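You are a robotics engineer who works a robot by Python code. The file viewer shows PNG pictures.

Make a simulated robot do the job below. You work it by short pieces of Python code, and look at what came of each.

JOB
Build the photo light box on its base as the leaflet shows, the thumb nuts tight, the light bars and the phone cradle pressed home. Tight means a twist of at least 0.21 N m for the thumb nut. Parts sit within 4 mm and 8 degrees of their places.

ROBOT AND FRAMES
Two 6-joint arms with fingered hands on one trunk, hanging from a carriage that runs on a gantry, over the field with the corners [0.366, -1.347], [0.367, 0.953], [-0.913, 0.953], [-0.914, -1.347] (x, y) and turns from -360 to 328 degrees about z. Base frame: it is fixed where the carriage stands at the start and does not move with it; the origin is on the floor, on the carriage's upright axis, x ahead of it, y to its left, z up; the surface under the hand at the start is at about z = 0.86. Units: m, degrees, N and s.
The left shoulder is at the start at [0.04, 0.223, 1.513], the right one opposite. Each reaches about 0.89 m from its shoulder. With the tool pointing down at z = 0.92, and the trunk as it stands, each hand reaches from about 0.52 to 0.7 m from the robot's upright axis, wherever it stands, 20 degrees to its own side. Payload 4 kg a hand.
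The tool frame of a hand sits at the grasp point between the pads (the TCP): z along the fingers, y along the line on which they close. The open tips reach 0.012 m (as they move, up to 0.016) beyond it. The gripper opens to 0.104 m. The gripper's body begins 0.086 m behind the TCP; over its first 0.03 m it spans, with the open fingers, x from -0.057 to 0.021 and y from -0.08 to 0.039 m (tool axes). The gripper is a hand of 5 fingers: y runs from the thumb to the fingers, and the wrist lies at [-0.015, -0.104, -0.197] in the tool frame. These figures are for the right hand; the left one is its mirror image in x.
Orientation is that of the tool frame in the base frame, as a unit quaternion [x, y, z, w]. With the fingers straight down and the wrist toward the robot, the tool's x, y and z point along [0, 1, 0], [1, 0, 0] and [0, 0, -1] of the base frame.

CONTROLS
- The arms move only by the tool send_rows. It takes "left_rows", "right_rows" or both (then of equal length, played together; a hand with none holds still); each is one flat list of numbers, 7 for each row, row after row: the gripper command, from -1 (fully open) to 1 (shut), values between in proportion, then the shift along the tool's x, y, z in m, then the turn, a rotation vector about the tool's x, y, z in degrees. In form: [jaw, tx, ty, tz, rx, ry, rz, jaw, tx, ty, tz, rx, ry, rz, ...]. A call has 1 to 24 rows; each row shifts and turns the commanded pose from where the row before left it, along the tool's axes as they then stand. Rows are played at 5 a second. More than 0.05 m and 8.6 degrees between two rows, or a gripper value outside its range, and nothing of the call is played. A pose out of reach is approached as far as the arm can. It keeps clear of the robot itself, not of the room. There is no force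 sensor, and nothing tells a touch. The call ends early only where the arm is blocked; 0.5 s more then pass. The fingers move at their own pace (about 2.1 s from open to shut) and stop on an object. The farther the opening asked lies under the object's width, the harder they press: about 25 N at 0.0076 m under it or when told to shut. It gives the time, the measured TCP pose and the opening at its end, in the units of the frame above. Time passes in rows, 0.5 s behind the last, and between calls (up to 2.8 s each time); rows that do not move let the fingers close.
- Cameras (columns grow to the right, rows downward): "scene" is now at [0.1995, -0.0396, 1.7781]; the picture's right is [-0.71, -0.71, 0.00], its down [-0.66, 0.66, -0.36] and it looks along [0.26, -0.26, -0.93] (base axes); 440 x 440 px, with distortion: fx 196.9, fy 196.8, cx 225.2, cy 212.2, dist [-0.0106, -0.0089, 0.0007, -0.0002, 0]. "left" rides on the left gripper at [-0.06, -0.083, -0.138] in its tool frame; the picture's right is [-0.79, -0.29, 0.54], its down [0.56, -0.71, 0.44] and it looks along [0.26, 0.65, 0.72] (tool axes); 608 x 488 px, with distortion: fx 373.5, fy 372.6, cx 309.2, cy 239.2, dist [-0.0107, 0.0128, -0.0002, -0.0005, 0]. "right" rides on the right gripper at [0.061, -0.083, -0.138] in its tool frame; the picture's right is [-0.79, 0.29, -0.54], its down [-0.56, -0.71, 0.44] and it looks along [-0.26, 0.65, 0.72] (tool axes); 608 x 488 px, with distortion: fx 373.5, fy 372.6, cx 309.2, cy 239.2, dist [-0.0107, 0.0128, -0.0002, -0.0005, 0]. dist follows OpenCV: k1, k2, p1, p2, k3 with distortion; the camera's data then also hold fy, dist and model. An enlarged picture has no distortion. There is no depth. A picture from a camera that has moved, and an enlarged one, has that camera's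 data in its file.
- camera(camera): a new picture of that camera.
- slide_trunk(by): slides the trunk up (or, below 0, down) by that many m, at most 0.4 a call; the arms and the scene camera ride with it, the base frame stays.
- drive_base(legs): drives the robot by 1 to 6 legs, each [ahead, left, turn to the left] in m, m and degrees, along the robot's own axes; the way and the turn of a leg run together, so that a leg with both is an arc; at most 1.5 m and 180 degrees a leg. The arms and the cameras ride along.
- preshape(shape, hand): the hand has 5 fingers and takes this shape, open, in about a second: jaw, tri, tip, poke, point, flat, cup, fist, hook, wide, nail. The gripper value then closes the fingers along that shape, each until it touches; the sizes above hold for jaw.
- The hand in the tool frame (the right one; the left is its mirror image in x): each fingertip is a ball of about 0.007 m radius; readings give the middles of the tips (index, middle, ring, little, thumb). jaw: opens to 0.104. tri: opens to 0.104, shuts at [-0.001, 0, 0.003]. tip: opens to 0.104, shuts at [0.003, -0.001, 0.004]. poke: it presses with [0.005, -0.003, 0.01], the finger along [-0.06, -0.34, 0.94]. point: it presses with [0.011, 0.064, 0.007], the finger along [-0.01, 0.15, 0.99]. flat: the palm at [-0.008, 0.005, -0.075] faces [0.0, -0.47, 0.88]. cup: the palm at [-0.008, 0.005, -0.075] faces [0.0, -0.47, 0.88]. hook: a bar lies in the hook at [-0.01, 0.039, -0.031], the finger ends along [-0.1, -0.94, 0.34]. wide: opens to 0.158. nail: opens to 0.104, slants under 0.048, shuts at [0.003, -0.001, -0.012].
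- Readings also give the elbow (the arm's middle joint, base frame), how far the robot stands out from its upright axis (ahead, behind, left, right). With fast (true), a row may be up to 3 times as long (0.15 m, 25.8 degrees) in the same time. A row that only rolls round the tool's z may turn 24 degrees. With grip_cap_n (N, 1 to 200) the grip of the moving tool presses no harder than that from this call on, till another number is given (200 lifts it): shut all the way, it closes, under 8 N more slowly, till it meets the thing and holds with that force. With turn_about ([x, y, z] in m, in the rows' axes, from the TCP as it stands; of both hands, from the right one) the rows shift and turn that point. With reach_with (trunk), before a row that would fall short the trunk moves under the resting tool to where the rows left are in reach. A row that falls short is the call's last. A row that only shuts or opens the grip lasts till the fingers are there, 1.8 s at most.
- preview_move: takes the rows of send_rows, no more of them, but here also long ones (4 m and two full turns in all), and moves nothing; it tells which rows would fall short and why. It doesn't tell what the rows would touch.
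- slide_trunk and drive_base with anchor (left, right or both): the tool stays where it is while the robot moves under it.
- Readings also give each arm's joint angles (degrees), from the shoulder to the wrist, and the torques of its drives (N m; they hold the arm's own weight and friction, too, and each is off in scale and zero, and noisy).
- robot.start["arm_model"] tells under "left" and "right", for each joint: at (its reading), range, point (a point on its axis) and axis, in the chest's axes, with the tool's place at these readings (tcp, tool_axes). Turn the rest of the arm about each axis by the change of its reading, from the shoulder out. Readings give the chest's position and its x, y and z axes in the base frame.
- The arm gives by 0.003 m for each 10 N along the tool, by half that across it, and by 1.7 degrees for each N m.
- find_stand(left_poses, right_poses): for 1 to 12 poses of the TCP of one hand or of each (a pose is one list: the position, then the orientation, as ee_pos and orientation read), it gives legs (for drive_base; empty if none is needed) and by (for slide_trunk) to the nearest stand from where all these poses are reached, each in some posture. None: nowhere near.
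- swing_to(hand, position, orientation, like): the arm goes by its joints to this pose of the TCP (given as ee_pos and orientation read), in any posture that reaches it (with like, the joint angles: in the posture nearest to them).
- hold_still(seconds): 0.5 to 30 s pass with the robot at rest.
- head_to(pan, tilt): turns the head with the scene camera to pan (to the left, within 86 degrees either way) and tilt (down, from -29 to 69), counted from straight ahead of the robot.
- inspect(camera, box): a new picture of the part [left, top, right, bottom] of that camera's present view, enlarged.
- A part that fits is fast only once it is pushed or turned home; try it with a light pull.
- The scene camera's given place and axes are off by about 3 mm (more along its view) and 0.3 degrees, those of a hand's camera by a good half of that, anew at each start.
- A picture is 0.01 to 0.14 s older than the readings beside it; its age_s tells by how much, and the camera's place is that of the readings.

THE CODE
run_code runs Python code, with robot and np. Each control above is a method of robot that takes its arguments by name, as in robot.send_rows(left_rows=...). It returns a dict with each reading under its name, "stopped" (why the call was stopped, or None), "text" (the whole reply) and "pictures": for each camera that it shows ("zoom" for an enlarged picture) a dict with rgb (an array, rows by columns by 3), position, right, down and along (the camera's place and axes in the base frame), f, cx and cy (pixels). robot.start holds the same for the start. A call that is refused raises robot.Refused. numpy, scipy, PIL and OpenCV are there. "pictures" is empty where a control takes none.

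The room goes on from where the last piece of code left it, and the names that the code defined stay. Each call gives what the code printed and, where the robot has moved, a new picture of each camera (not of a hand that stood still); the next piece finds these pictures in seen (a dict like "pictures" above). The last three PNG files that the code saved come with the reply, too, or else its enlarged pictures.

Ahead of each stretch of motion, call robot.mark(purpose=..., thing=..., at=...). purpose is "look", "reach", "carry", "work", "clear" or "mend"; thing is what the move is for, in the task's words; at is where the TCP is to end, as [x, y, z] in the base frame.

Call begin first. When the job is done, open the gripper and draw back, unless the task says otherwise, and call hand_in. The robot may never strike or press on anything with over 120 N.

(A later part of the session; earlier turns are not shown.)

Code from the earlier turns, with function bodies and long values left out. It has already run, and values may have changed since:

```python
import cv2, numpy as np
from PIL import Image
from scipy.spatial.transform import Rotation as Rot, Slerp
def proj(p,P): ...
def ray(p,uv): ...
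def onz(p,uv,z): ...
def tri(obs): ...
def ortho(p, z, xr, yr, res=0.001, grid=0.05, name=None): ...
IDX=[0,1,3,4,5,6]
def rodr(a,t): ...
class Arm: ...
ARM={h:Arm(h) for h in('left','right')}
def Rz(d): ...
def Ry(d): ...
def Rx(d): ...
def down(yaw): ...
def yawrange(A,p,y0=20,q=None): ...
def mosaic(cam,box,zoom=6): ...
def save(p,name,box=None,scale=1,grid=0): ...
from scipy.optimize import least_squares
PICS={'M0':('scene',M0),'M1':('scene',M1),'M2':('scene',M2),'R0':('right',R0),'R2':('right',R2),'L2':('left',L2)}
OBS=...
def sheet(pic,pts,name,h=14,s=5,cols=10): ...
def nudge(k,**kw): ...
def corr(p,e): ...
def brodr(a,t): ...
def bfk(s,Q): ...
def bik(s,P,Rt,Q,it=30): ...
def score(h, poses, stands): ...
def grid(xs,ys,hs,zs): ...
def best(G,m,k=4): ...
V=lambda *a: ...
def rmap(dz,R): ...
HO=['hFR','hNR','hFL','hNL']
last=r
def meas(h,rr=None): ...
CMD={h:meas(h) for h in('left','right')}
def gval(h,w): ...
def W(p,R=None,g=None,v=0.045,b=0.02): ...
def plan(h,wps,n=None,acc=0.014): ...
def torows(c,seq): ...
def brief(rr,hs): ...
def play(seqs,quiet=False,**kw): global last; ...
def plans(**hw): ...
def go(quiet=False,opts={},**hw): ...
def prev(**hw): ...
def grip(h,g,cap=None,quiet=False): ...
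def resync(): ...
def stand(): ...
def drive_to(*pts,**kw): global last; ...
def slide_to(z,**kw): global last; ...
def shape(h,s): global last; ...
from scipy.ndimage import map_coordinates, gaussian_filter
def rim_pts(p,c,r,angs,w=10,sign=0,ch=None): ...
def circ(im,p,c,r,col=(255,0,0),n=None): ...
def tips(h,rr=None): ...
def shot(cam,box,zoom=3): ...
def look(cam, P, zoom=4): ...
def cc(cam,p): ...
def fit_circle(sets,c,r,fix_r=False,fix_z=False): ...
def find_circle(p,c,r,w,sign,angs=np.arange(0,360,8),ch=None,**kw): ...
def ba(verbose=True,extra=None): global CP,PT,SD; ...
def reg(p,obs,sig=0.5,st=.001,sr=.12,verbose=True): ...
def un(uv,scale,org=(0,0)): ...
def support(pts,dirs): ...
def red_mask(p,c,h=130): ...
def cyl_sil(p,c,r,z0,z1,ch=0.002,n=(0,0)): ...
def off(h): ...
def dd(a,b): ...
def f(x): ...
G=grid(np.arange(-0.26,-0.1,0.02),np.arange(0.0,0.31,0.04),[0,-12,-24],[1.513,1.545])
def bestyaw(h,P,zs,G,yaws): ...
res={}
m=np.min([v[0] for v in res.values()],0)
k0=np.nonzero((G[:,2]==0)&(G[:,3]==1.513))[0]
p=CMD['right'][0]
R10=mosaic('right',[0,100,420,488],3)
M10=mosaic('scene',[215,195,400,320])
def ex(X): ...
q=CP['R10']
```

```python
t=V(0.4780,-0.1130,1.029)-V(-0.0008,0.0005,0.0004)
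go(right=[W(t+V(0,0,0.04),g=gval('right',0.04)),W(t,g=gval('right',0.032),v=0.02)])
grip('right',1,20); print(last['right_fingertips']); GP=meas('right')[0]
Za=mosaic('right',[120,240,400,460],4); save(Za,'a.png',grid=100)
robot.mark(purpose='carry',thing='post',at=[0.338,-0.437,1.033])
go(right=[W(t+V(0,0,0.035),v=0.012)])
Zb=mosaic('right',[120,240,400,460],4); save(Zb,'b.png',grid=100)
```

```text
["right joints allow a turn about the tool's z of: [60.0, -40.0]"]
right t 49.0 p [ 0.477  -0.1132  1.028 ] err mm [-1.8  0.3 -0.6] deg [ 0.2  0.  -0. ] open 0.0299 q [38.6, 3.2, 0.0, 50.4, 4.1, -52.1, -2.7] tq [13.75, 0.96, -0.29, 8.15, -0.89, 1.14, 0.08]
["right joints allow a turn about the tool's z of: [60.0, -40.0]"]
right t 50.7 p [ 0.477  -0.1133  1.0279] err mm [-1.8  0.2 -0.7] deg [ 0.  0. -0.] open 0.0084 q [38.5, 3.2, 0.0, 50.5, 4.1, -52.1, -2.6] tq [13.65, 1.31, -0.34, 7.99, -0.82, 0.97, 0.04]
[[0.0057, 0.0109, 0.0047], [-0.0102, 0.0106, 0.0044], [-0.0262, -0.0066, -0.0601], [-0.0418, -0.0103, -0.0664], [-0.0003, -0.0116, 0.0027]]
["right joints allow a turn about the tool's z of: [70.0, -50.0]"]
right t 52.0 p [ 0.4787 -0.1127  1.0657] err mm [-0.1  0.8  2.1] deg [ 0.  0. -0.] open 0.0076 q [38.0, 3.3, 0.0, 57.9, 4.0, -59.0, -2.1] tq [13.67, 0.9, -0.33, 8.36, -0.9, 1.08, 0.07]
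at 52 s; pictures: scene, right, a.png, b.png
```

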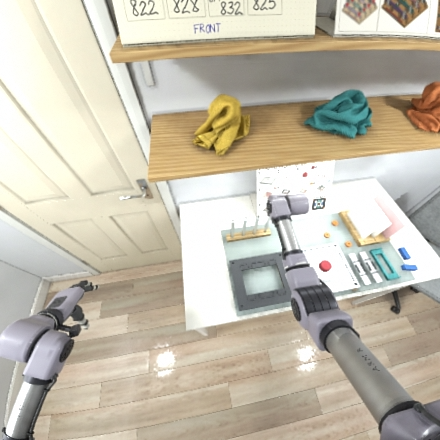

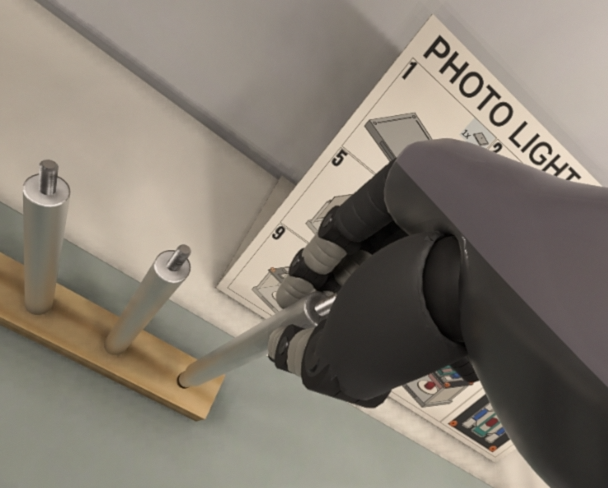

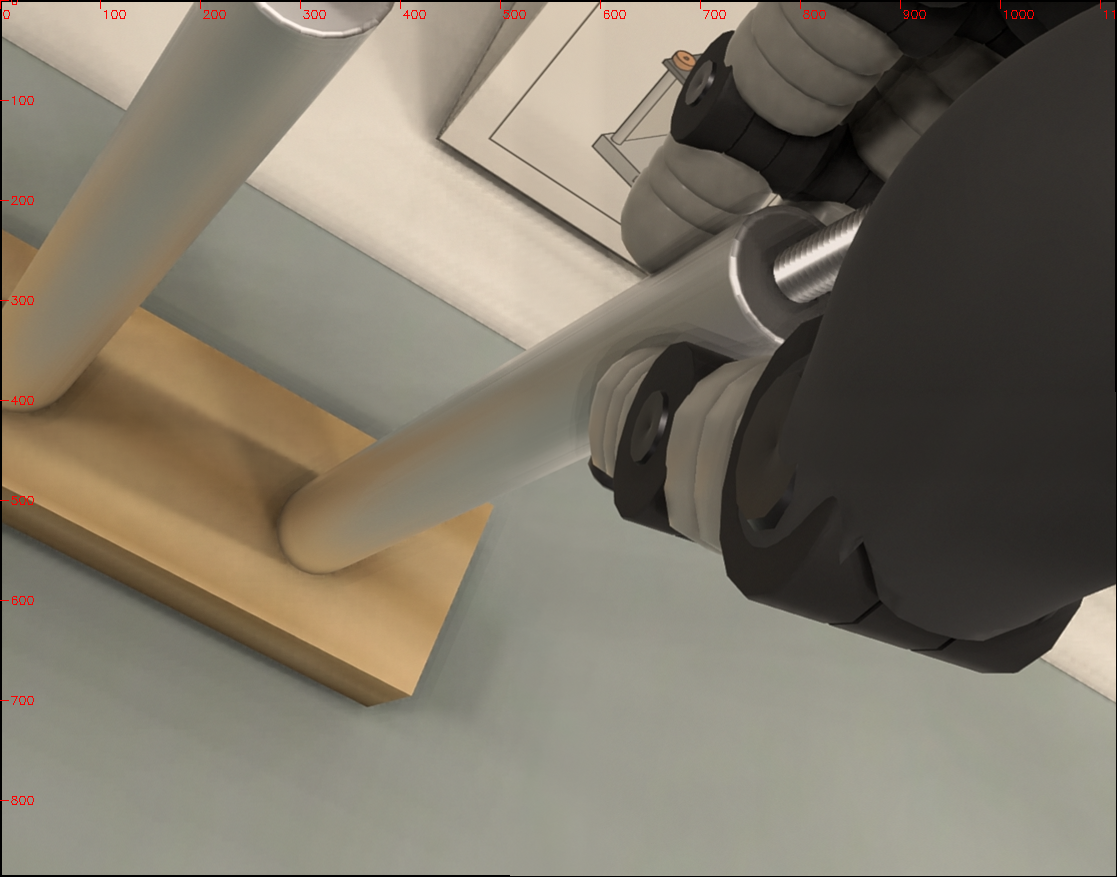

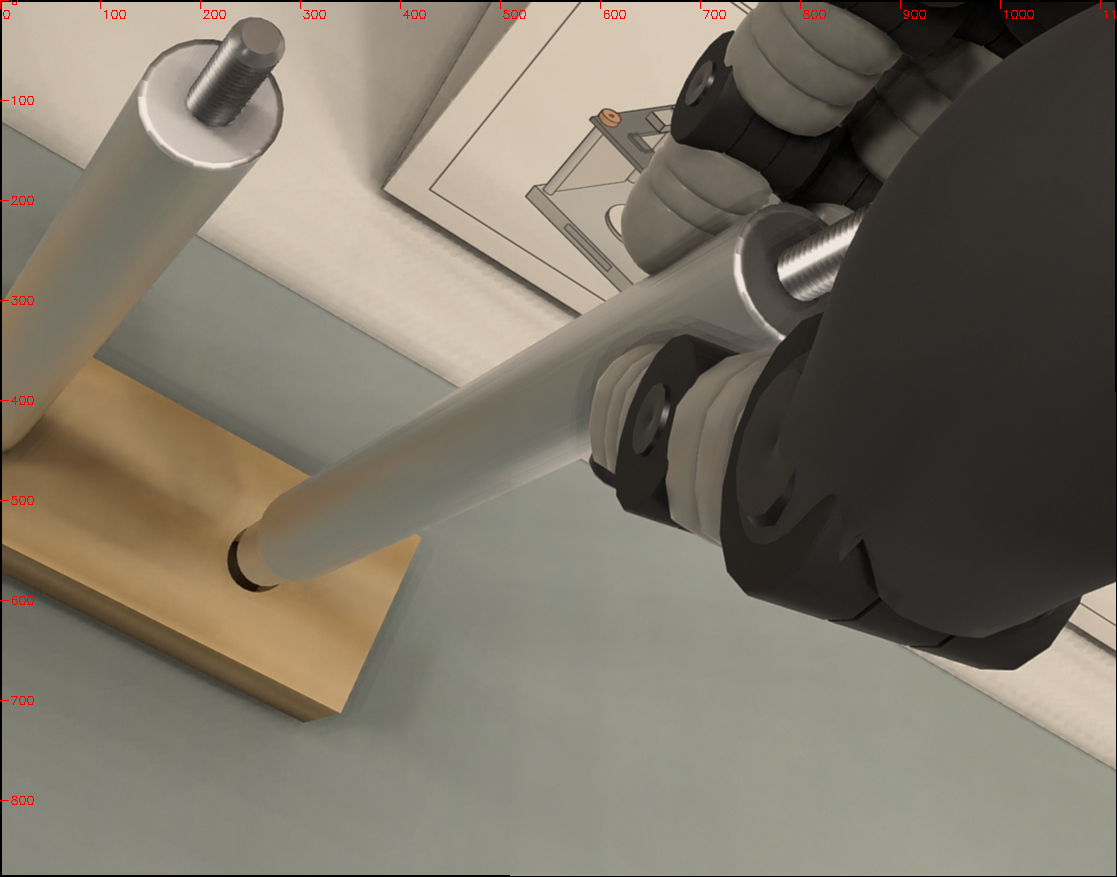

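```python
def edge_along(p,uv,nrm,w,sign=0,sm=1.0,g=None):
    if g is None: g=[gaussian_filter(p['rgb'][...,k].astype(float),sm) for k in range(3)]
    s=np.arange(-w,w+.01,.25); out=[]
    for u,n in zip(uv,nrm):
        q=u+s[:,None]*n; d=np.array([np.gradient(map_coordinates(c,[q[:,1],q[:,0]],order=1,mode='nearest')) for c in g])
        e=np.linalg.norm(d,axis=0) if sign==0 else sign*d.sum(0); out.append(q[np.argmax(e)])
    return np.array(out)
def post_draw(im,p,top,bot,peg=.018,col=(255,0,0)):
    a=(top-bot)/np.linalg.norm(top-bot)
    circ(im,p,top,.008,col,a); circ(im,p,bot,.008,col,a); circ(im,p,bot-a*peg,.0057,(0,0,255),a)
    n=np.cross(a,bot-p['position']); n/=np.linalg.norm(n)
    for s_ in(-1,1):
        uv=proj(p,np.array([top+s_*.008*n,bot+s_*.008*n])); cv2.line(im,tuple((uv[0]*16).astype(int)),tuple((uv[1]*16).astype(int)),col,1,cv2.LINE_AA,4)
def post_fit(p,top,bot,frac=(0.04,0.5),ws=(14,5,3)):
    # sides of the body, with the heights of both ends held; the top from its ring
    g=[gaussian_filter(p['rgb'][...,k].astype(float),1.0) for k in range(3)]
    for w in ws:
        a=(top-bot)/np.linalg.norm(top-bot); n=np.cross(a,bot-p['position']); n/=np.linalg.norm(n); pts=[]
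        for s_ in(-1,1):
            P=bot+np.linspace(*frac,25)[:,None]*(top-bot); uv=proj(p,P+s_*.008*n); nr=uv-proj(p,P); d=uv[-1]-uv[0]; d=V(d[1],-d[0])/np.linalg.norm(d)
            pts.append(edge_along(p,uv,np.tile(d,(25,1)),w,g=g))
        pts=np.vstack(pts); D=ray(p,pts)
        e2=np.cross(n,a); e2*=np.sign(e2@(p['position']-bot)); th=np.radians(np.linspace(-70,70,21)); Cc=bot+.008*(np.cos(th)[:,None]*e2+np.sin(th)[:,None]*n)+a*.0003
        uv=proj(p,Cc); nr=uv-proj(p,bot); nr/=np.linalg.norm(nr,axis=1)[:,None]; arc=edge_along(p,uv,nr,min(w,8),g=g)
        def f(x):
            b=V(x[0],x[1],bot[2]); aa=(top-b)/np.linalg.norm(top-b); m=np.cross(D,aa); m/=np.linalg.norm(m,axis=1)[:,None]
            return np.r_[np.abs(m@(b-p['position']))-.008,np.linalg.norm(onz(p,arc,bot[2]+.0003)[:,:2]-x[:2],axis=1)-.008]*1000
        s=least_squares(f,bot[:2],loss='cauchy',f_scale=.15,x_scale=.001); bot=V(*s.x,bot[2])
    return bot,np.median(np.abs(s.fun[:50])),np.median(np.abs(s.fun[50:]))
q=cc('right',Zb); tp,tR=meas('right')
x,e=find_circle(q,onz(q,(797,273),tp[2]+.0154),.008,8,0,np.arange(40,200,8),fix_r=True); top=x[:3]; print('top rel',top-tp,e)
bot,e1,e2=post_fit(q,top,onz(q,(302,541),tp[2]-.134)); print('bot rel',bot-tp,e1,e2)
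im=Zb['rgb'].copy(); post_draw(im,q,top,bot); circ(im,q,V(.4784,-.1142,.894),.006,(0,255,0),(0,0,1)); save(im,'a.png',box=(200,440,420,620),scale=5); save(im,'b.png',box=(200,150,900,620),scale=1.5)
```

```text
top rel [-0.0004 -0.0019  0.0154] 0.10098750566629819
bot rel [-0.0034  0.002  -0.134 ] 0.0649274003076284 0.06653131145664508
at 52 s; pictures: a.png, b.png
```

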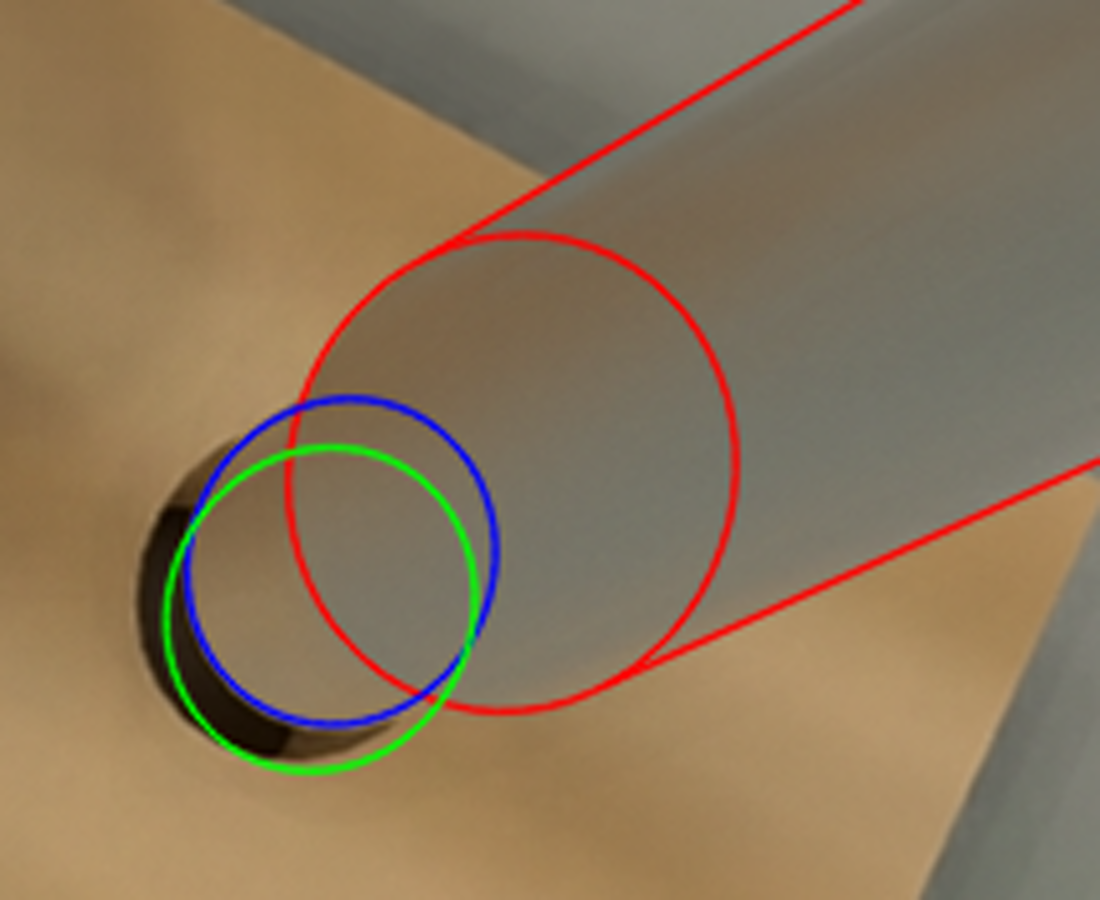

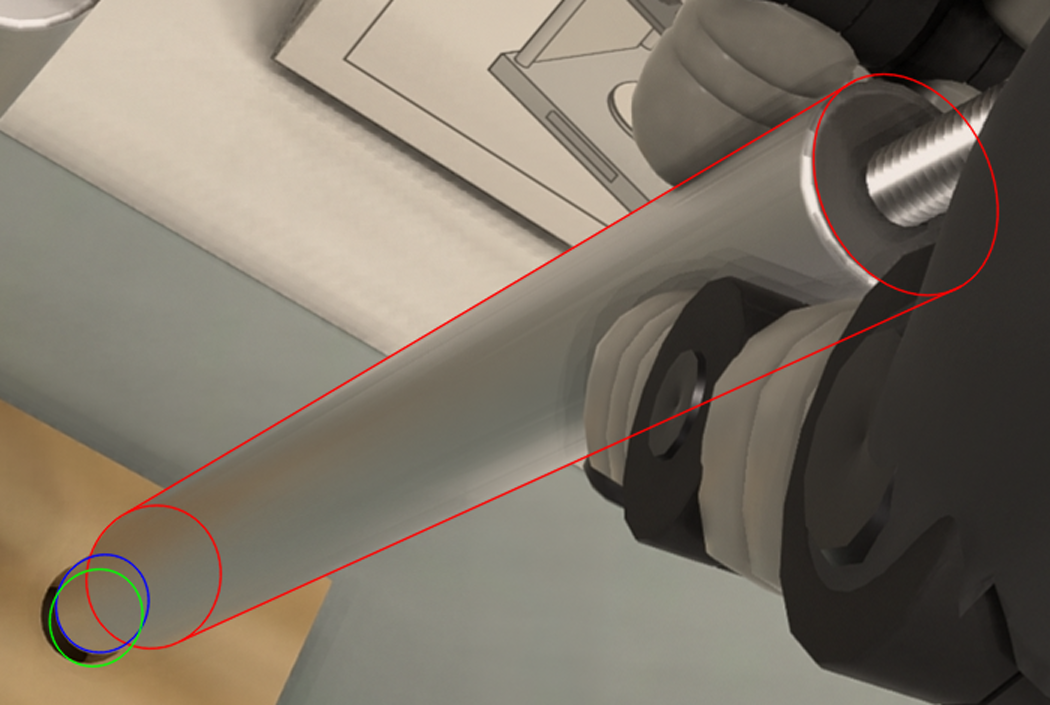

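```python
def align(a,b):
    a=a/np.linalg.norm(a); v=np.cross(a,b); s=np.linalg.norm(v)
    return np.eye(3) if s<1e-9 else Rot.from_rotvec(v/s*np.arctan2(s,a@b)).as_matrix()
PG={}
def post_measure(z=None,show='a.png',hole=None):
    z=z or mosaic('right',[120,240,400,460],4); q=cc('right',z); tp,tR=meas('right')
    top=tp+tR@PG['top']; bot=tp+tR@PG['bot']
    yaw=np.degrees(np.arctan2(tR[1,1],tR[0,1]))
    x,e=find_circle(q,top,.0073,9,1,np.arange(70,190,6)+yaw,fix_r=True); top=x[:3]
    bot,e1,e2=post_fit(q,top,bot,ws=PG.get('ws',(14,5,3)))
    PG['top']=tR.T@(top-tp); PG['bot']=tR.T@(bot-tp); a=(top-bot)/np.linalg.norm(top-bot)
    print('in hand top',PG['top'],'bot',PG['bot'],'fit',round(e,2),round(e1,2),round(e2,2),'tilt deg',np.degrees(a[:2]).round(2),'peg tip',bot-a*.018)
    im=z['rgb'].copy(); post_draw(im,q,top,bot)
    if hole is not None: circ(im,q,hole,.006,(0,255,0),(0,0,1))
    u,v=proj(q,bot-a*.02); 
    A=cv2.resize(im[int(v)-110:int(v)+110,max(0,int(u)-130):int(u)+130],None,fx=3,fy=3,interpolation=cv2.INTER_CUBIC); B=cv2.resize(im,None,fx=660/im.shape[0],fy=660/im.shape[0],interpolation=cv2.INTER_AREA)
    Image.fromarray(np.hstack([A,B[:660]])).save(show)
    return q,top,bot,a
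def post_pose(hole,h,yaw):
    R=down(yaw); a=R@(PG['top']-PG['bot']); R=align(a,V(0,0,1))@R
    return hole+V(0,0,h+.018)-R@PG['bot'],R
PG['top']=tR.T@(top-tp); PG['bot']=tR.T@(bot-tp)
post_measure(Zb)
t,R=post_pose(PT['hFR'],0.015,-30)
go(right=[W(CMD['right'][0]+V(-0.01,-0.02,0.008),b=0.01),W(t+V(0.01,0.02,0.005),R),W(t,R)])
PG['ws']=(8,4,3)
q,top,bot,a=post_measure(hole=PT['hFR'])
```

```text
in hand top [-0.0014 -0.001  -0.0154] bot [ 0.002  -0.0034  0.134 ] fit 0.06 0.07 0.06 tilt deg [ 0.91 -1.32] peg tip [ 0.475  -0.1103  0.9137]
["right joints allow a turn about the tool's z of: [70.0, -50.0]"]
right t 54.7 p [ 0.3368 -0.4383  1.0664] err mm [-2.9 -1.6  1.2] deg [-0.1 -0.1  0.2] open 0.0076 q [21.8, 36.5, 0.0, 64.7, 20.8, -54.9, 18.6] tq [10.0, 8.69, -0.14, 6.87, -1.16, 1.02, 0.1]
in hand top [-0.0019  0.0001 -0.0154] bot [ 0.0028 -0.0028  0.134 ] fit 0.08 0.1 0.11 tilt deg [-0.13 -0.39] peg tip [ 0.3363 -0.4384  0.9144]
at 55 s; pictures: scene, right, a.png
```

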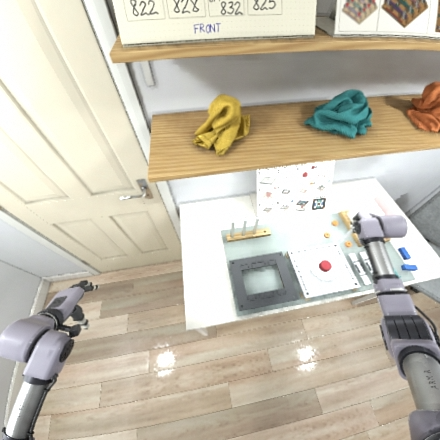

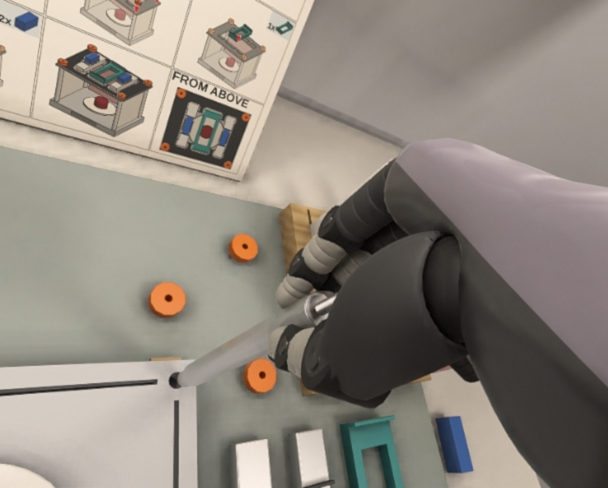

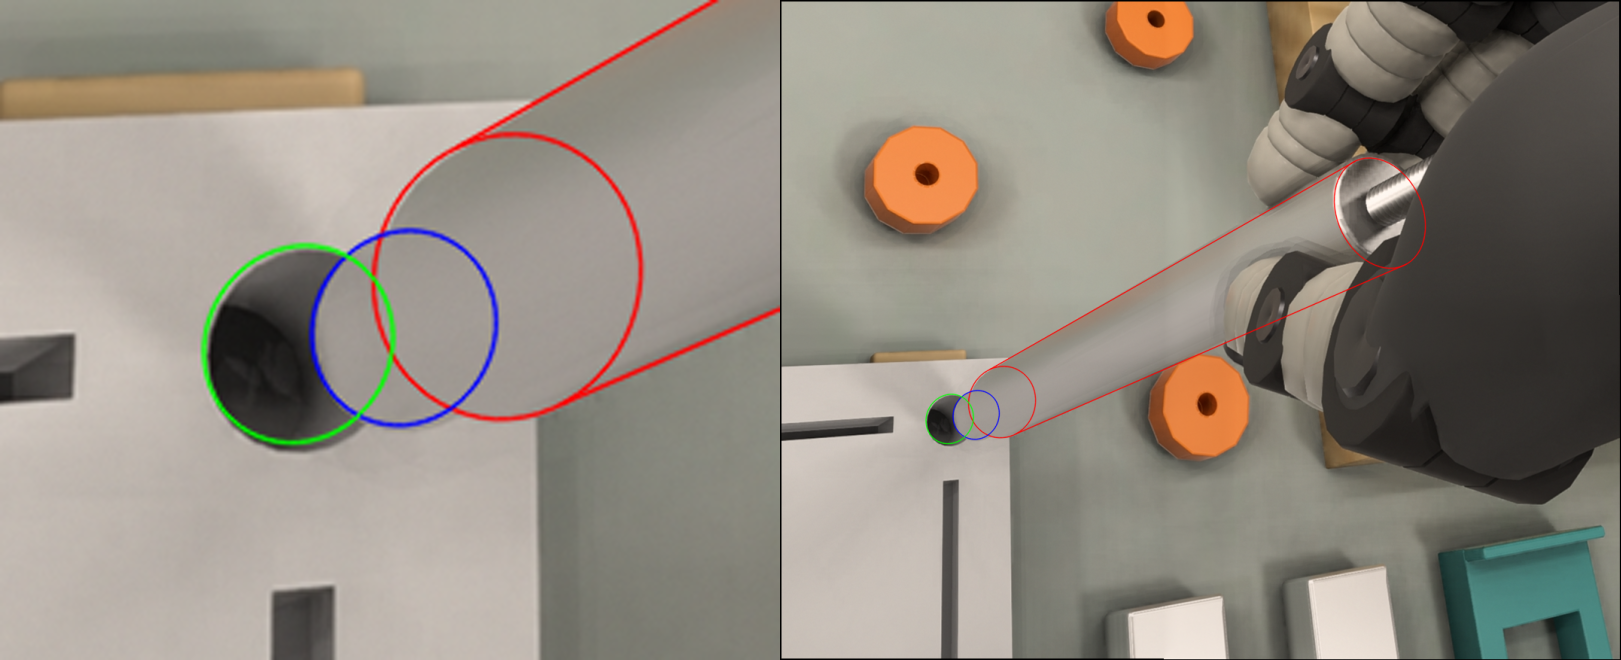

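```python
def hole_in(q,hole):
    yaw=np.degrees(np.arctan2(meas('right')[1][1,1],meas('right')[1][0,1]))
    x,e=find_circle(q,hole,.00605,12,1,np.arange(-95,96,6)+143.7+yaw,fix_r=True); print('hole seen',x[:3],'vs model mm',((x[:3]-hole)*1000).round(1),round(e,2)); return x[:3]
def post_enter(q,top,bot,a,hole,depth=0.006):
    hs=hole_in(q,hole); tp,tR=meas('right'); Ra=align(a,V(0,0,1)); tip=bot-a*.018
    d=hs-(tp+Ra@(tip-tp)); print('move',d)
    p=CMD['right'][0]+d; R=Ra@CMD['right'][1]
    go(right=[W(p+V(0,0,0.004),R,v=0.008,b=0.002),W(p-V(0,0,depth),v=0.003)])
    return p
Pin=post_enter(q,top,bot,a,PT['hFR'])
q,top,bot,a=post_measure(hole=PT['hFR'])
```

```text
hole seen [ 0.3376 -0.4373  0.8982] vs model mm [-0.5 -0.3  0. ] 0.05
move [ 0.0016  0.0021 -0.0162]
["right joints allow a turn about the tool's z of: [70.0, -40.0]"]
right t 56.3 p [ 0.3407 -0.4352  1.0431] err mm [-0.6 -0.6  0. ] deg [-0.1 -0.   0.2] open 0.0078 q [23.0, 34.3, 0.0, 60.3, 18.7, -51.5, 17.5] tq [10.34, 8.69, -0.36, 6.56, -1.1, 1.18, -0.01]
in hand top [-0.0031 -0.0001 -0.0153] bot [ 0.0038 -0.0037  0.1339] fit 0.19 0.27 0.3 tilt deg [-0.12 -0.88] peg tip [ 0.3395 -0.4347  0.8911]
at 56 s; pictures: scene, right, a.png
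```

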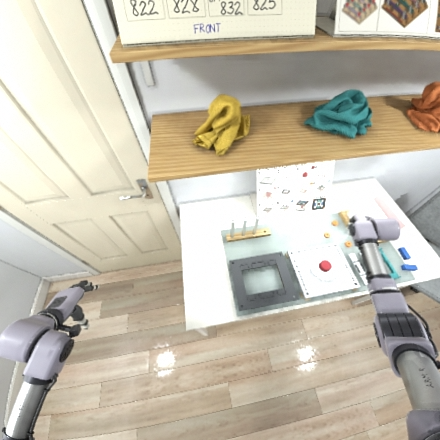

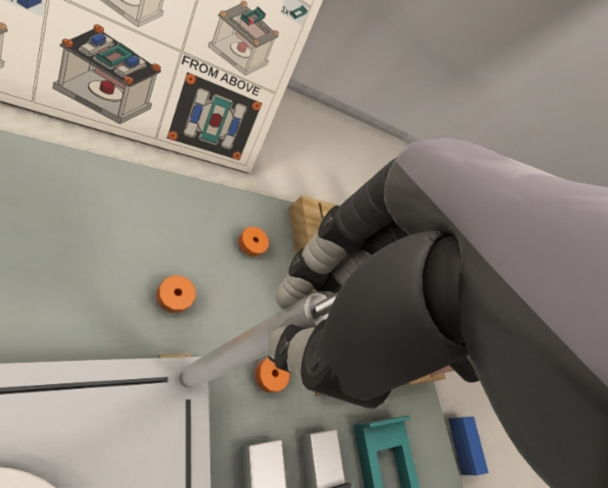

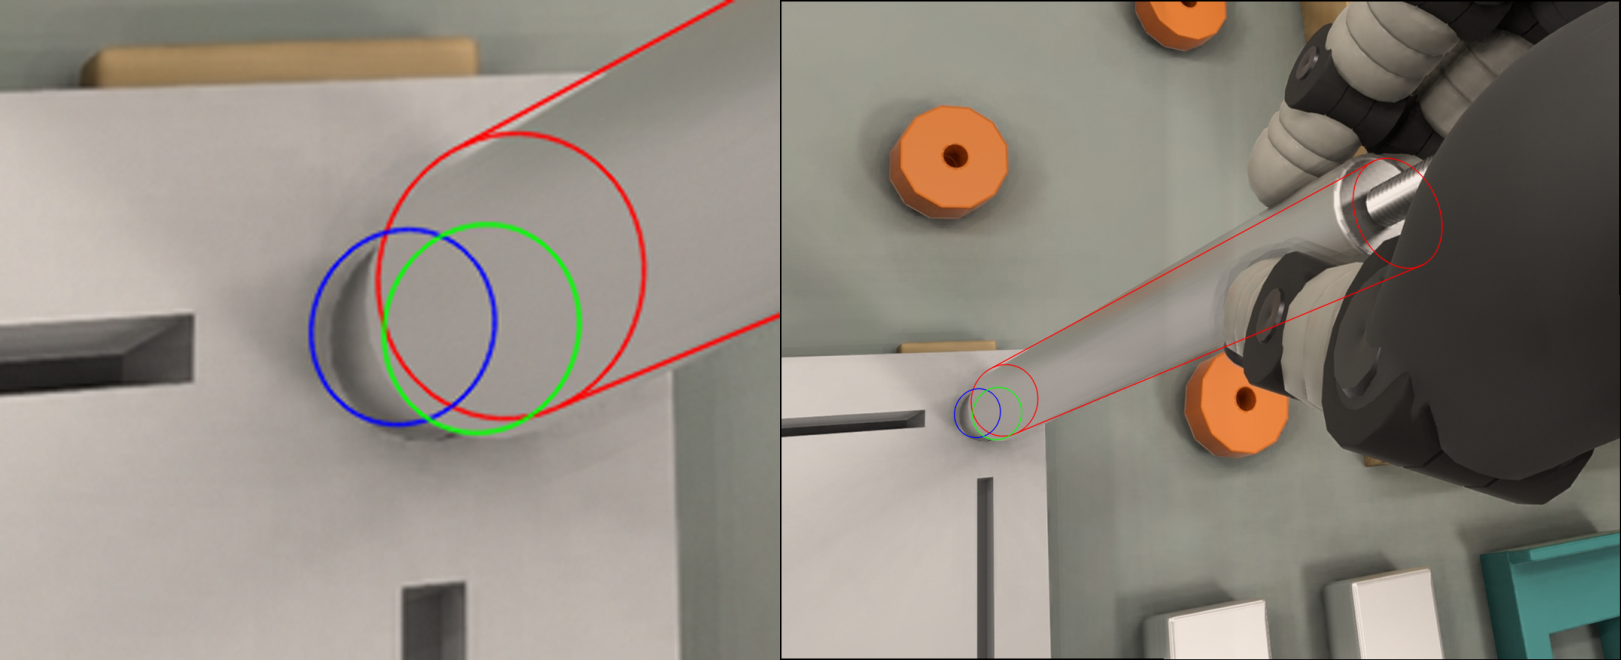

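```python
Zc=mosaic('right',[0,180,400,488],3); q=cc('right',Zc); im=Zc['rgb'].copy()
for k in('nut1','nut2','nut3'): circ(im,q,PT[k],.003,(0,0,255),(0,0,1))
for k in('cFR','b1FR','b2FR','twFL','twFR'): circ(im,q,PT[k],.001,(255,0,0),(0,0,1))
circ(im,q,PT['hFR'],.006,(0,255,0),(0,0,1))
save(im,'a.png',box=(300,100,1100,920),scale=1.6)
zs=cc('scene',look('scene',PT['hFR']+V(0,0,.05),6)); im=zs['rgb'].copy()
for k in('nut1','nut2','nut3','hFL','hNR'): circ(im,zs,PT[k],.004,(0,0,255),(0,0,1))
circ(im,zs,PT['hFR'],.008,(0,255,0),(0,0,1)); save(im,'b.png',scale=2.5)
print(meas('right'),q['position'])
```

```text
(array([ 0.3407, -0.4352,  1.0431]), array([[ 0.4976,  0.8674,  0.0005],
       [ 0.8668, -0.4973, -0.0367],
       [-0.0316,  0.0187, -0.9993]])) [ 0.299  -0.3364  1.1778]
at 56 s; pictures: a.png, b.png
```

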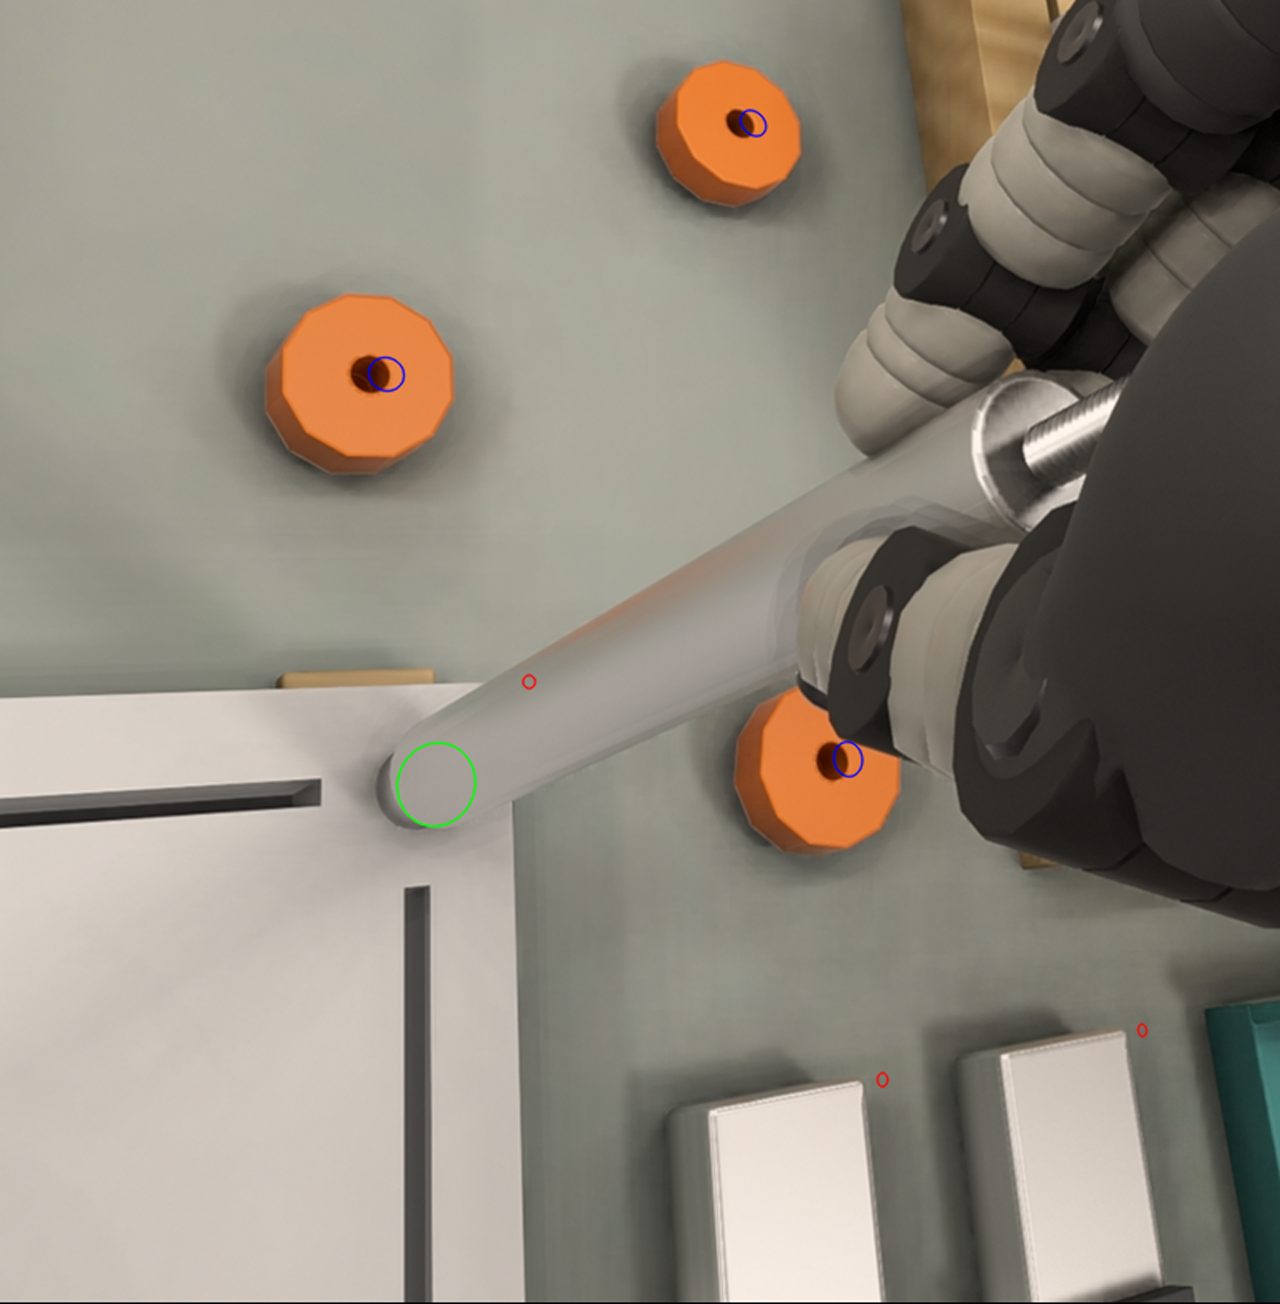

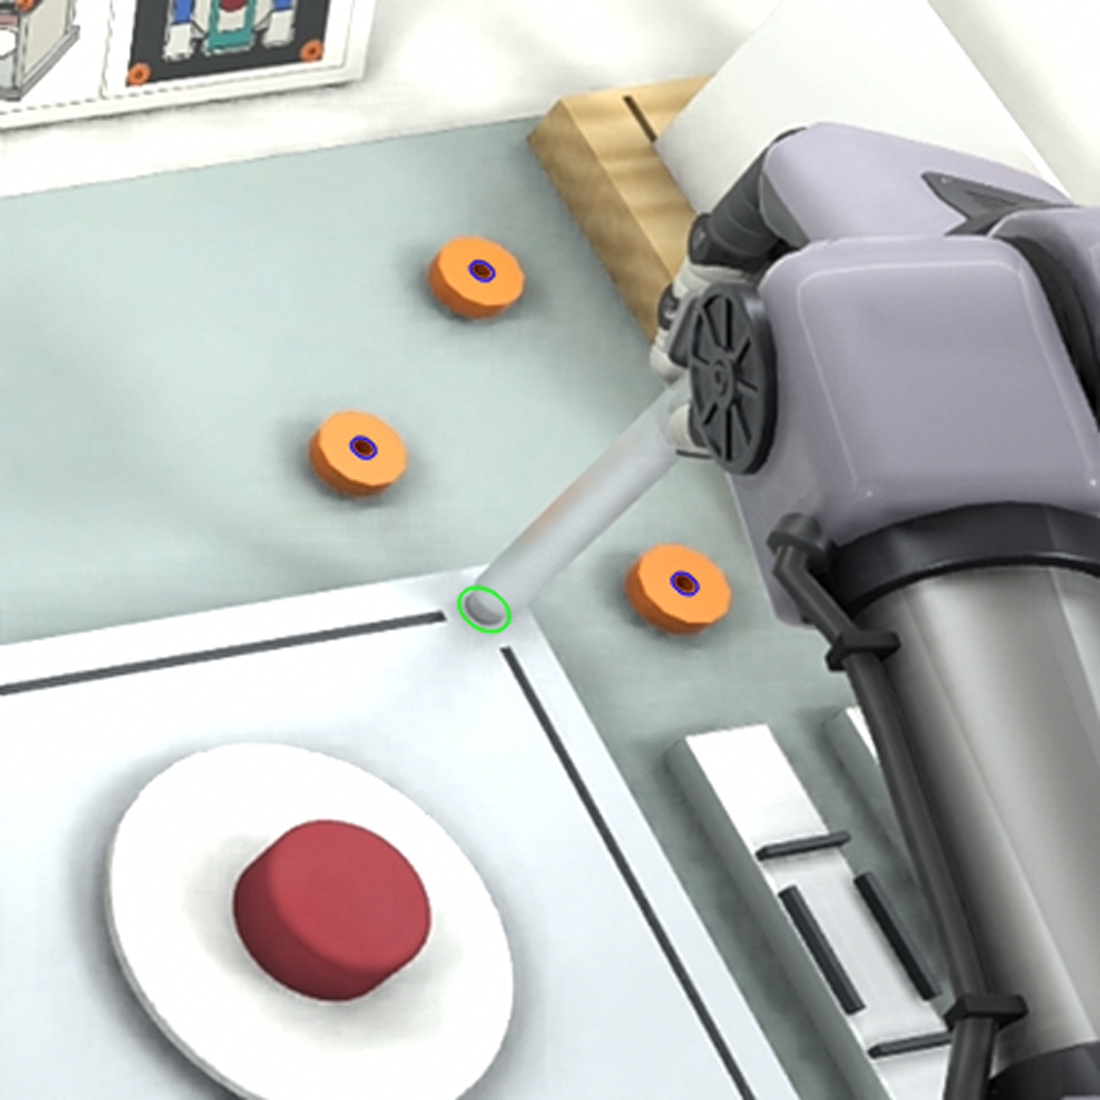

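```python
go(right=[W(Pin-V(0,0,0.017),v=0.005)])
go(right=[W(Pin-V(0,0,0.0205),v=0.003)])
Zc=mosaic('right',[120,240,400,460],4); save(Zc,'a.png')
zs=look('scene',PT['hFR']+V(0,0,.05),6); save(zs,'b.png',box=(120,120,320,320),scale=4)
```

```text
["right joints allow a turn about the tool's z of: [70.0, -40.0]"]
right t 57.2 p [ 0.3408 -0.4335  1.0328] err mm [-0.5  1.1  0.7] deg [-0.1 -0.   0.2] open 0.0078 q [23.4, 33.6, 0.0, 58.2, 18.2, -49.8, 17.1] tq [10.61, 8.38, -0.5, 6.8, -1.05, 1.24, 0.07]
["right joints allow a turn about the tool's z of: [70.0, -40.0]"]
right t 57.8 p [ 0.3431 -0.4354  1.0319] err mm [ 1.8 -0.8  3.3] deg [-0.4 -0.2  0.2] open 0.0079 q [23.5, 33.5, 0.0, 57.8, 18.1, -49.3, 17.0] tq [8.14, 7.42, -0.23, 4.88, -0.55, 0.56, -0.02]
at 58 s; pictures: scene, right, a.png, b.png
```

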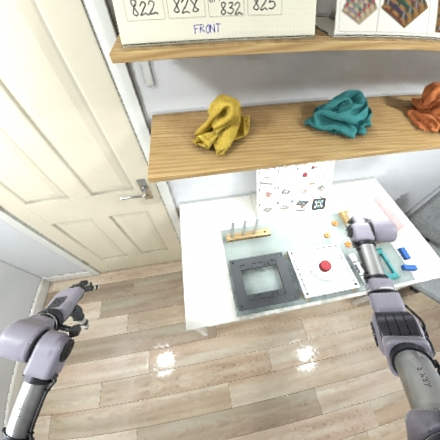

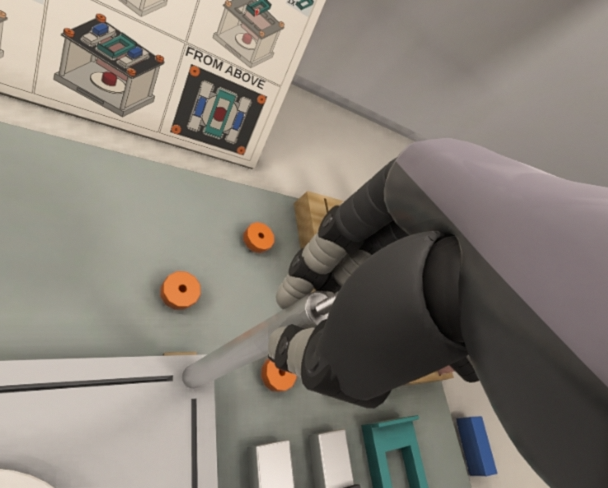

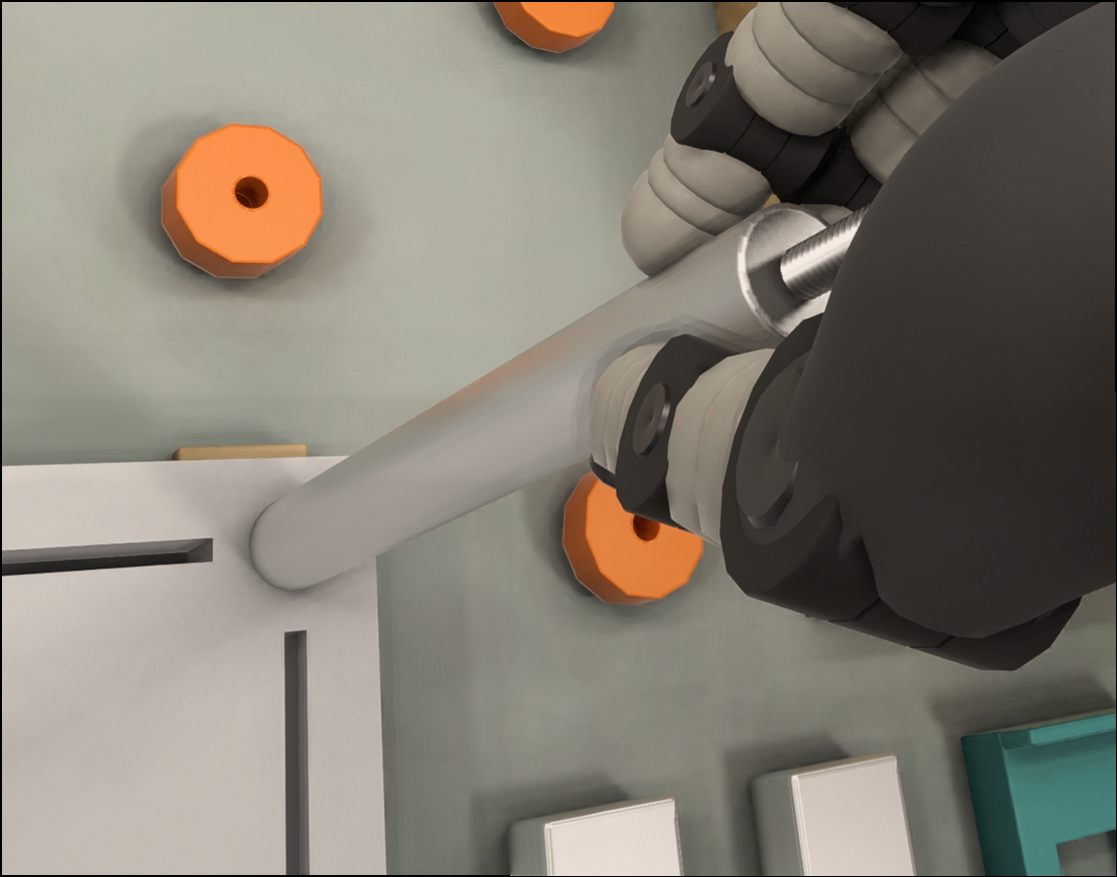

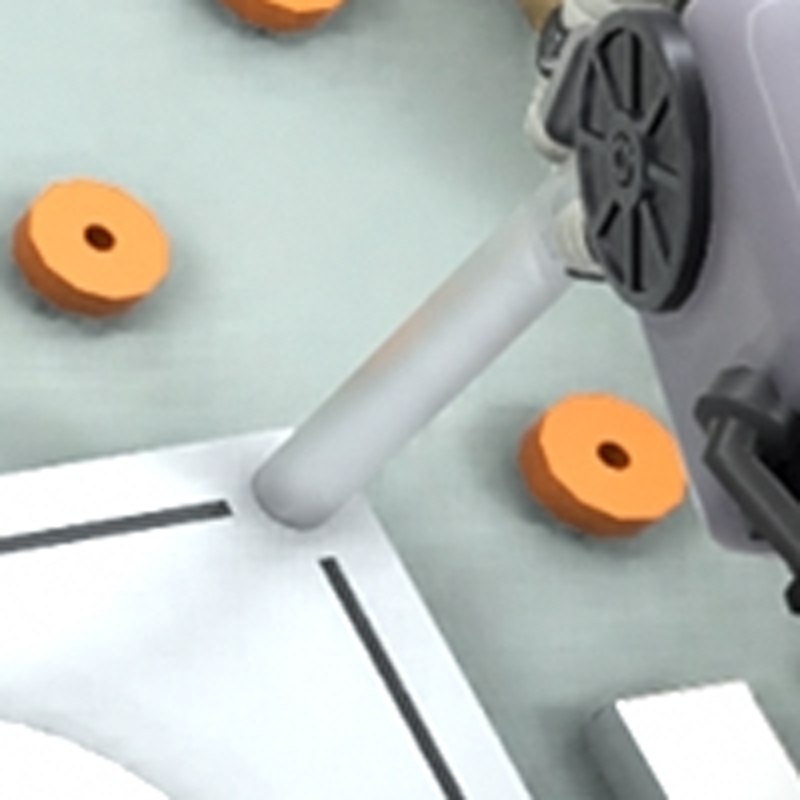

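```python
OFF={'right':V(-.0012,.0001,.0007),'left':V(0,0,0)}
st=stand()
for y in(-50,-60,-70): print(y,score('right',[(V(.4786,-.055,1.029),down(10)),(V(.4786,-.055,1.10),down(10)),(V(.3,-.26,1.115),down(y*.6)),(V(.148,-.437,1.09),down(y)),(V(.148,-.437,1.03),down(y))],[st]))
PG0=dict(top=V(-.0016,-.0005,-.0154),bot=V(.0005,-.002,.134))
def post_fetch(k,yaw,via=None):
    P=PT[k]+V(.0003,0,0); R=down(yaw)
    t=V(P[0],P[1],1.0283)+R@V(.0013,0,0)-OFF['right']
    robot.mark(purpose='clear',thing='post',at=list(CMD['right'][0]+V(0,0,.055)))
    grip('right',gval('right',0.036),quiet=True)
    robot.mark(purpose='reach',thing='post',at=[float(x) for x in t])
    p=CMD['right'][0]
    go(right=[W(p+V(0,0,0.062),b=0.015)]+(via or [])+[W(t+V(0,0,0.066),R,b=0.015),W(t,g=gval('right',0.034),v=0.02)])
    return t
t=post_fetch('p3',10)
Za=mosaic('right',[120,240,400,460],4); q=cc('right',Za); im=Za['rgb'].copy(); tp,tR=meas('right')
post_draw(im,q,tp+tR@V(-.0013,0,-.0151),tp+tR@V(-.0013,0,.1343)); save(im,'a.png')
```

```text
-50 [-1.]
-60 [-1.]
-70 [0.5753]
["right joints allow a turn about the tool's z of: [70.0, -30.0]"]
right t 63.5 p [ 0.4787 -0.054   1.0284] err mm [-0.8  0.8  0.8] deg [-0.3  0.2 -0.2] open 0.0355 q [38.7, -1.1, 0.0, 51.2, 5.9, -53.6, -11.6] tq [13.59, -0.01, -0.3, 7.75, -0.8, 0.97, 0.1]
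at 63 s; pictures: scene, right, a.png
```

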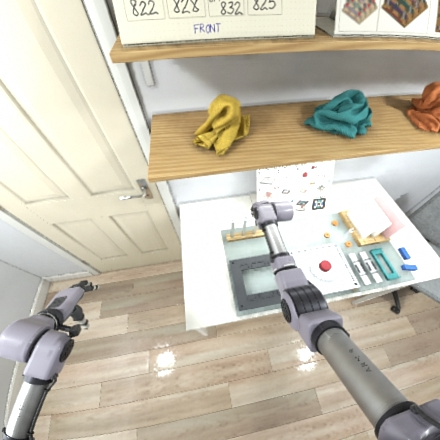

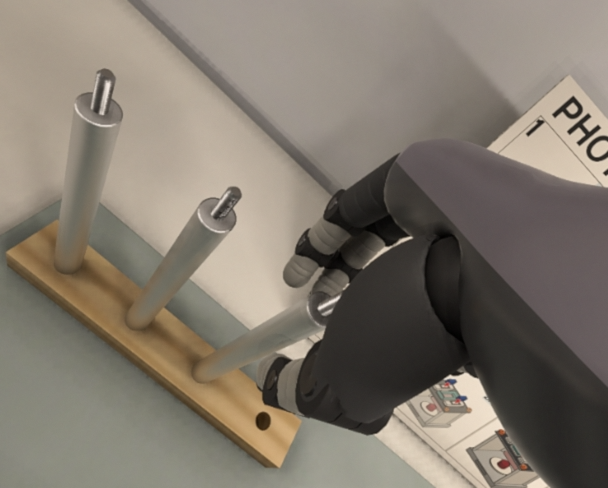

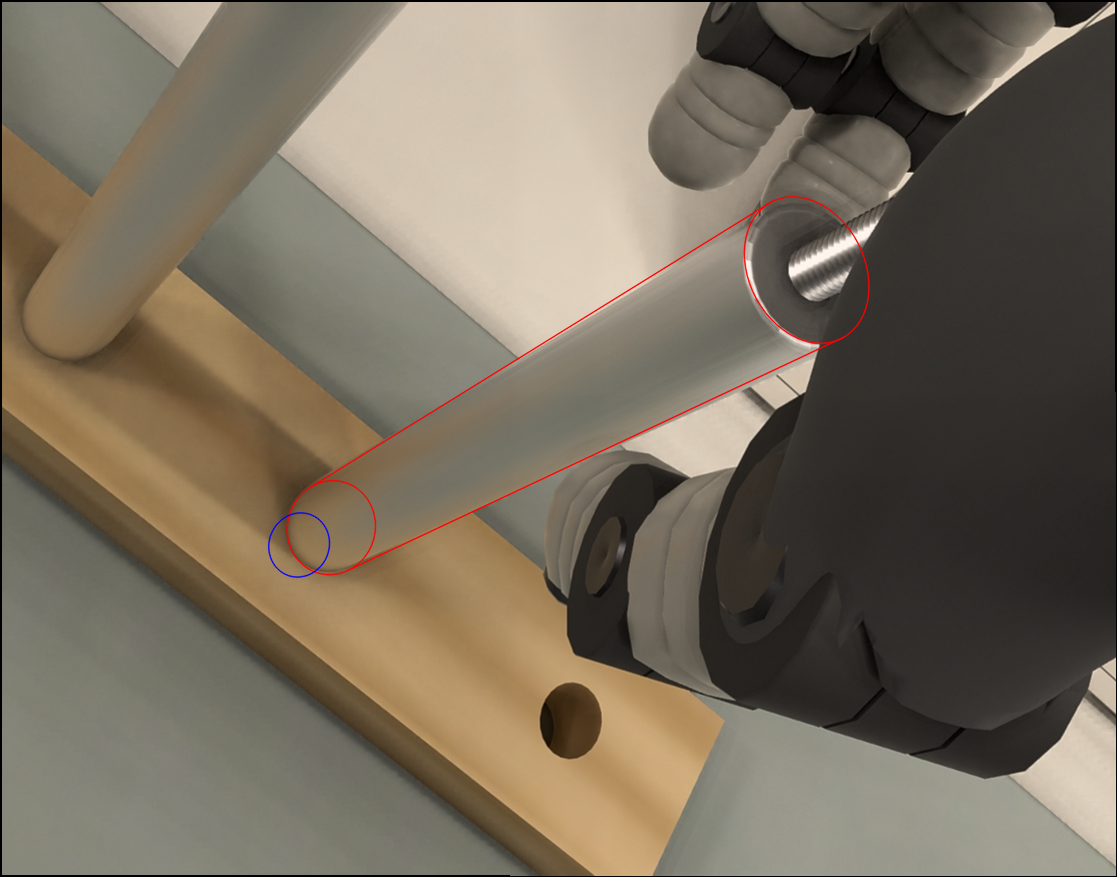

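```python
def trace(h,wps,st=None,q=None,start=None,show=False):
    st=stand() if st is None else st; A=ARM[h]; q=np.array(last[h+'_joint angles'])[IDX] if q is None else q
    old=CMD[h]
    if start is not None: CMD[h]=start
    seq=plan(h,wps); CMD[h]=old; Rb=Rz(st[2]); ms=[];dq=0;Q=[]
    for p,R,g in seq:
        q2,ok=A.ik(Rb.T@(p-V(st[0],st[1],st[3])),Rb.T@R,q); J=A.jac(q2); J[3:]*=.3
        sv=np.linalg.svd(J,compute_uv=False)[-1]; lim=np.minimum(q2-A.rng[:,0],A.rng[:,1]-q2).min()
        ms.append(min(sv/.06,lim/15) if ok else -1); dq=max(dq,np.abs(q2-q).max()); q=q2; Q.append(q)
        if show: print(p.round(3),q.round(0),round(ms[-1],2))
    return dict(n=len(seq),minm=round(min(ms),2),endm=round(ms[-1],2),maxdq=round(dq,1),q=q.round(0))
p=CMD['right'][0]
for y in(-55,-65,-75,-85):
    print(y,trace('right',[W(p+V(0,0,.07)),W((.3,-.26,1.115),down(y*.75)),W((.17,-.41,1.10),down(y)),W((.148,-.437,1.065)),W((.148,-.437,1.03))]))
```

```text
-55 {'n': 19, 'minm': np.float64(0.45), 'endm': np.float64(1.22), 'maxdq': np.float64(13.2), 'q': array([-24.,  55.,  96.,  13., -55.,  79.])}
-65 {'n': 19, 'minm': np.float64(0.81), 'endm': np.float64(1.36), 'maxdq': np.float64(10.9), 'q': array([-20.,  50.,  95.,  11., -64.,  83.])}
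-75 {'n': 20, 'minm': np.float64(1.03), 'endm': np.float64(1.47), 'maxdq': np.float64(9.7), 'q': array([-15.,  47.,  94.,   8., -73.,  88.])}
-85 {'n': 21, 'minm': np.float64(1.2), 'endm': np.float64(1.55), 'maxdq': np.float64(8.8), 'q': array([-10.,  43.,  91.,   6., -80.,  92.])}
at 63 s; pictures: none, as the robot has not moved
```

```python
def post_carry(hk,yaw,via,lift=0.04):
    grip('right',1,20); print(last['right_fingertips'])
    PG.update({k:v.copy() for k,v in PG0.items()}); t,R=post_pose(PT[hk],0.016,yaw); t=t-OFF['right']
    robot.mark(purpose='carry',thing='post',at=[float(x) for x in t-V(0,0,.034)])
    p=CMD['right'][0]
    go(right=[W(p+V(0,0,0.024),v=0.012),W(p+V(0,0,lift),b=0.012)]+via(t,R)+[W(t,R)])
    PG['ws']=(24,8,3)
    return post_measure(hole=PT[hk])
q,top,bot,a=post_carry('hNR',-70,lambda t,R:[W((.3,-.26,1.118),down(-52),b=.05),W((.165,-.418,1.112),R,b=.02)],0.075)
```

```text
["right joints allow a turn about the tool's z of: [70.0, -30.0]"]
right t 65.2 p [ 0.4786 -0.0539  1.0286] err mm [-0.9  0.9  1. ] deg [-0.3  0.2 -0.2] open 0.0082 q [38.7, -1.1, 0.0, 51.2, 5.9, -53.6, -11.6] tq [13.45, 0.48, -0.09, 7.25, -0.65, 1.08, 0.05]
[[0.0063, 0.0096, 0.0036], [-0.0092, 0.0101, 0.0047], [-0.0266, -0.0072, -0.0576], [-0.0427, -0.0098, -0.063], [0.0002, -0.0132, 0.0033]]
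["right joints allow a turn about the tool's z of: [70.0, -20.0]"]
right t 70.4 p [ 0.1504 -0.437   1.0664] err mm [-0.4  0.3  0.9] deg [ 0.  -0.1 -0.1] open 0.0072 q [-20.1, 55.0, 0.0, 100.4, 13.5, -72.8, 89.4] tq [4.37, 9.89, -0.39, 3.31, -1.46, -0.08, -0.03]
in hand top [-0.0008  0.0005 -0.0154] bot [ 0.0001 -0.0045  0.134 ] fit 0.2 0.26 0.15 tilt deg [ 0.77 -1.13] peg tip [ 0.1477 -0.4342  0.9144]
at 70 s; pictures: scene, right, a.png
```

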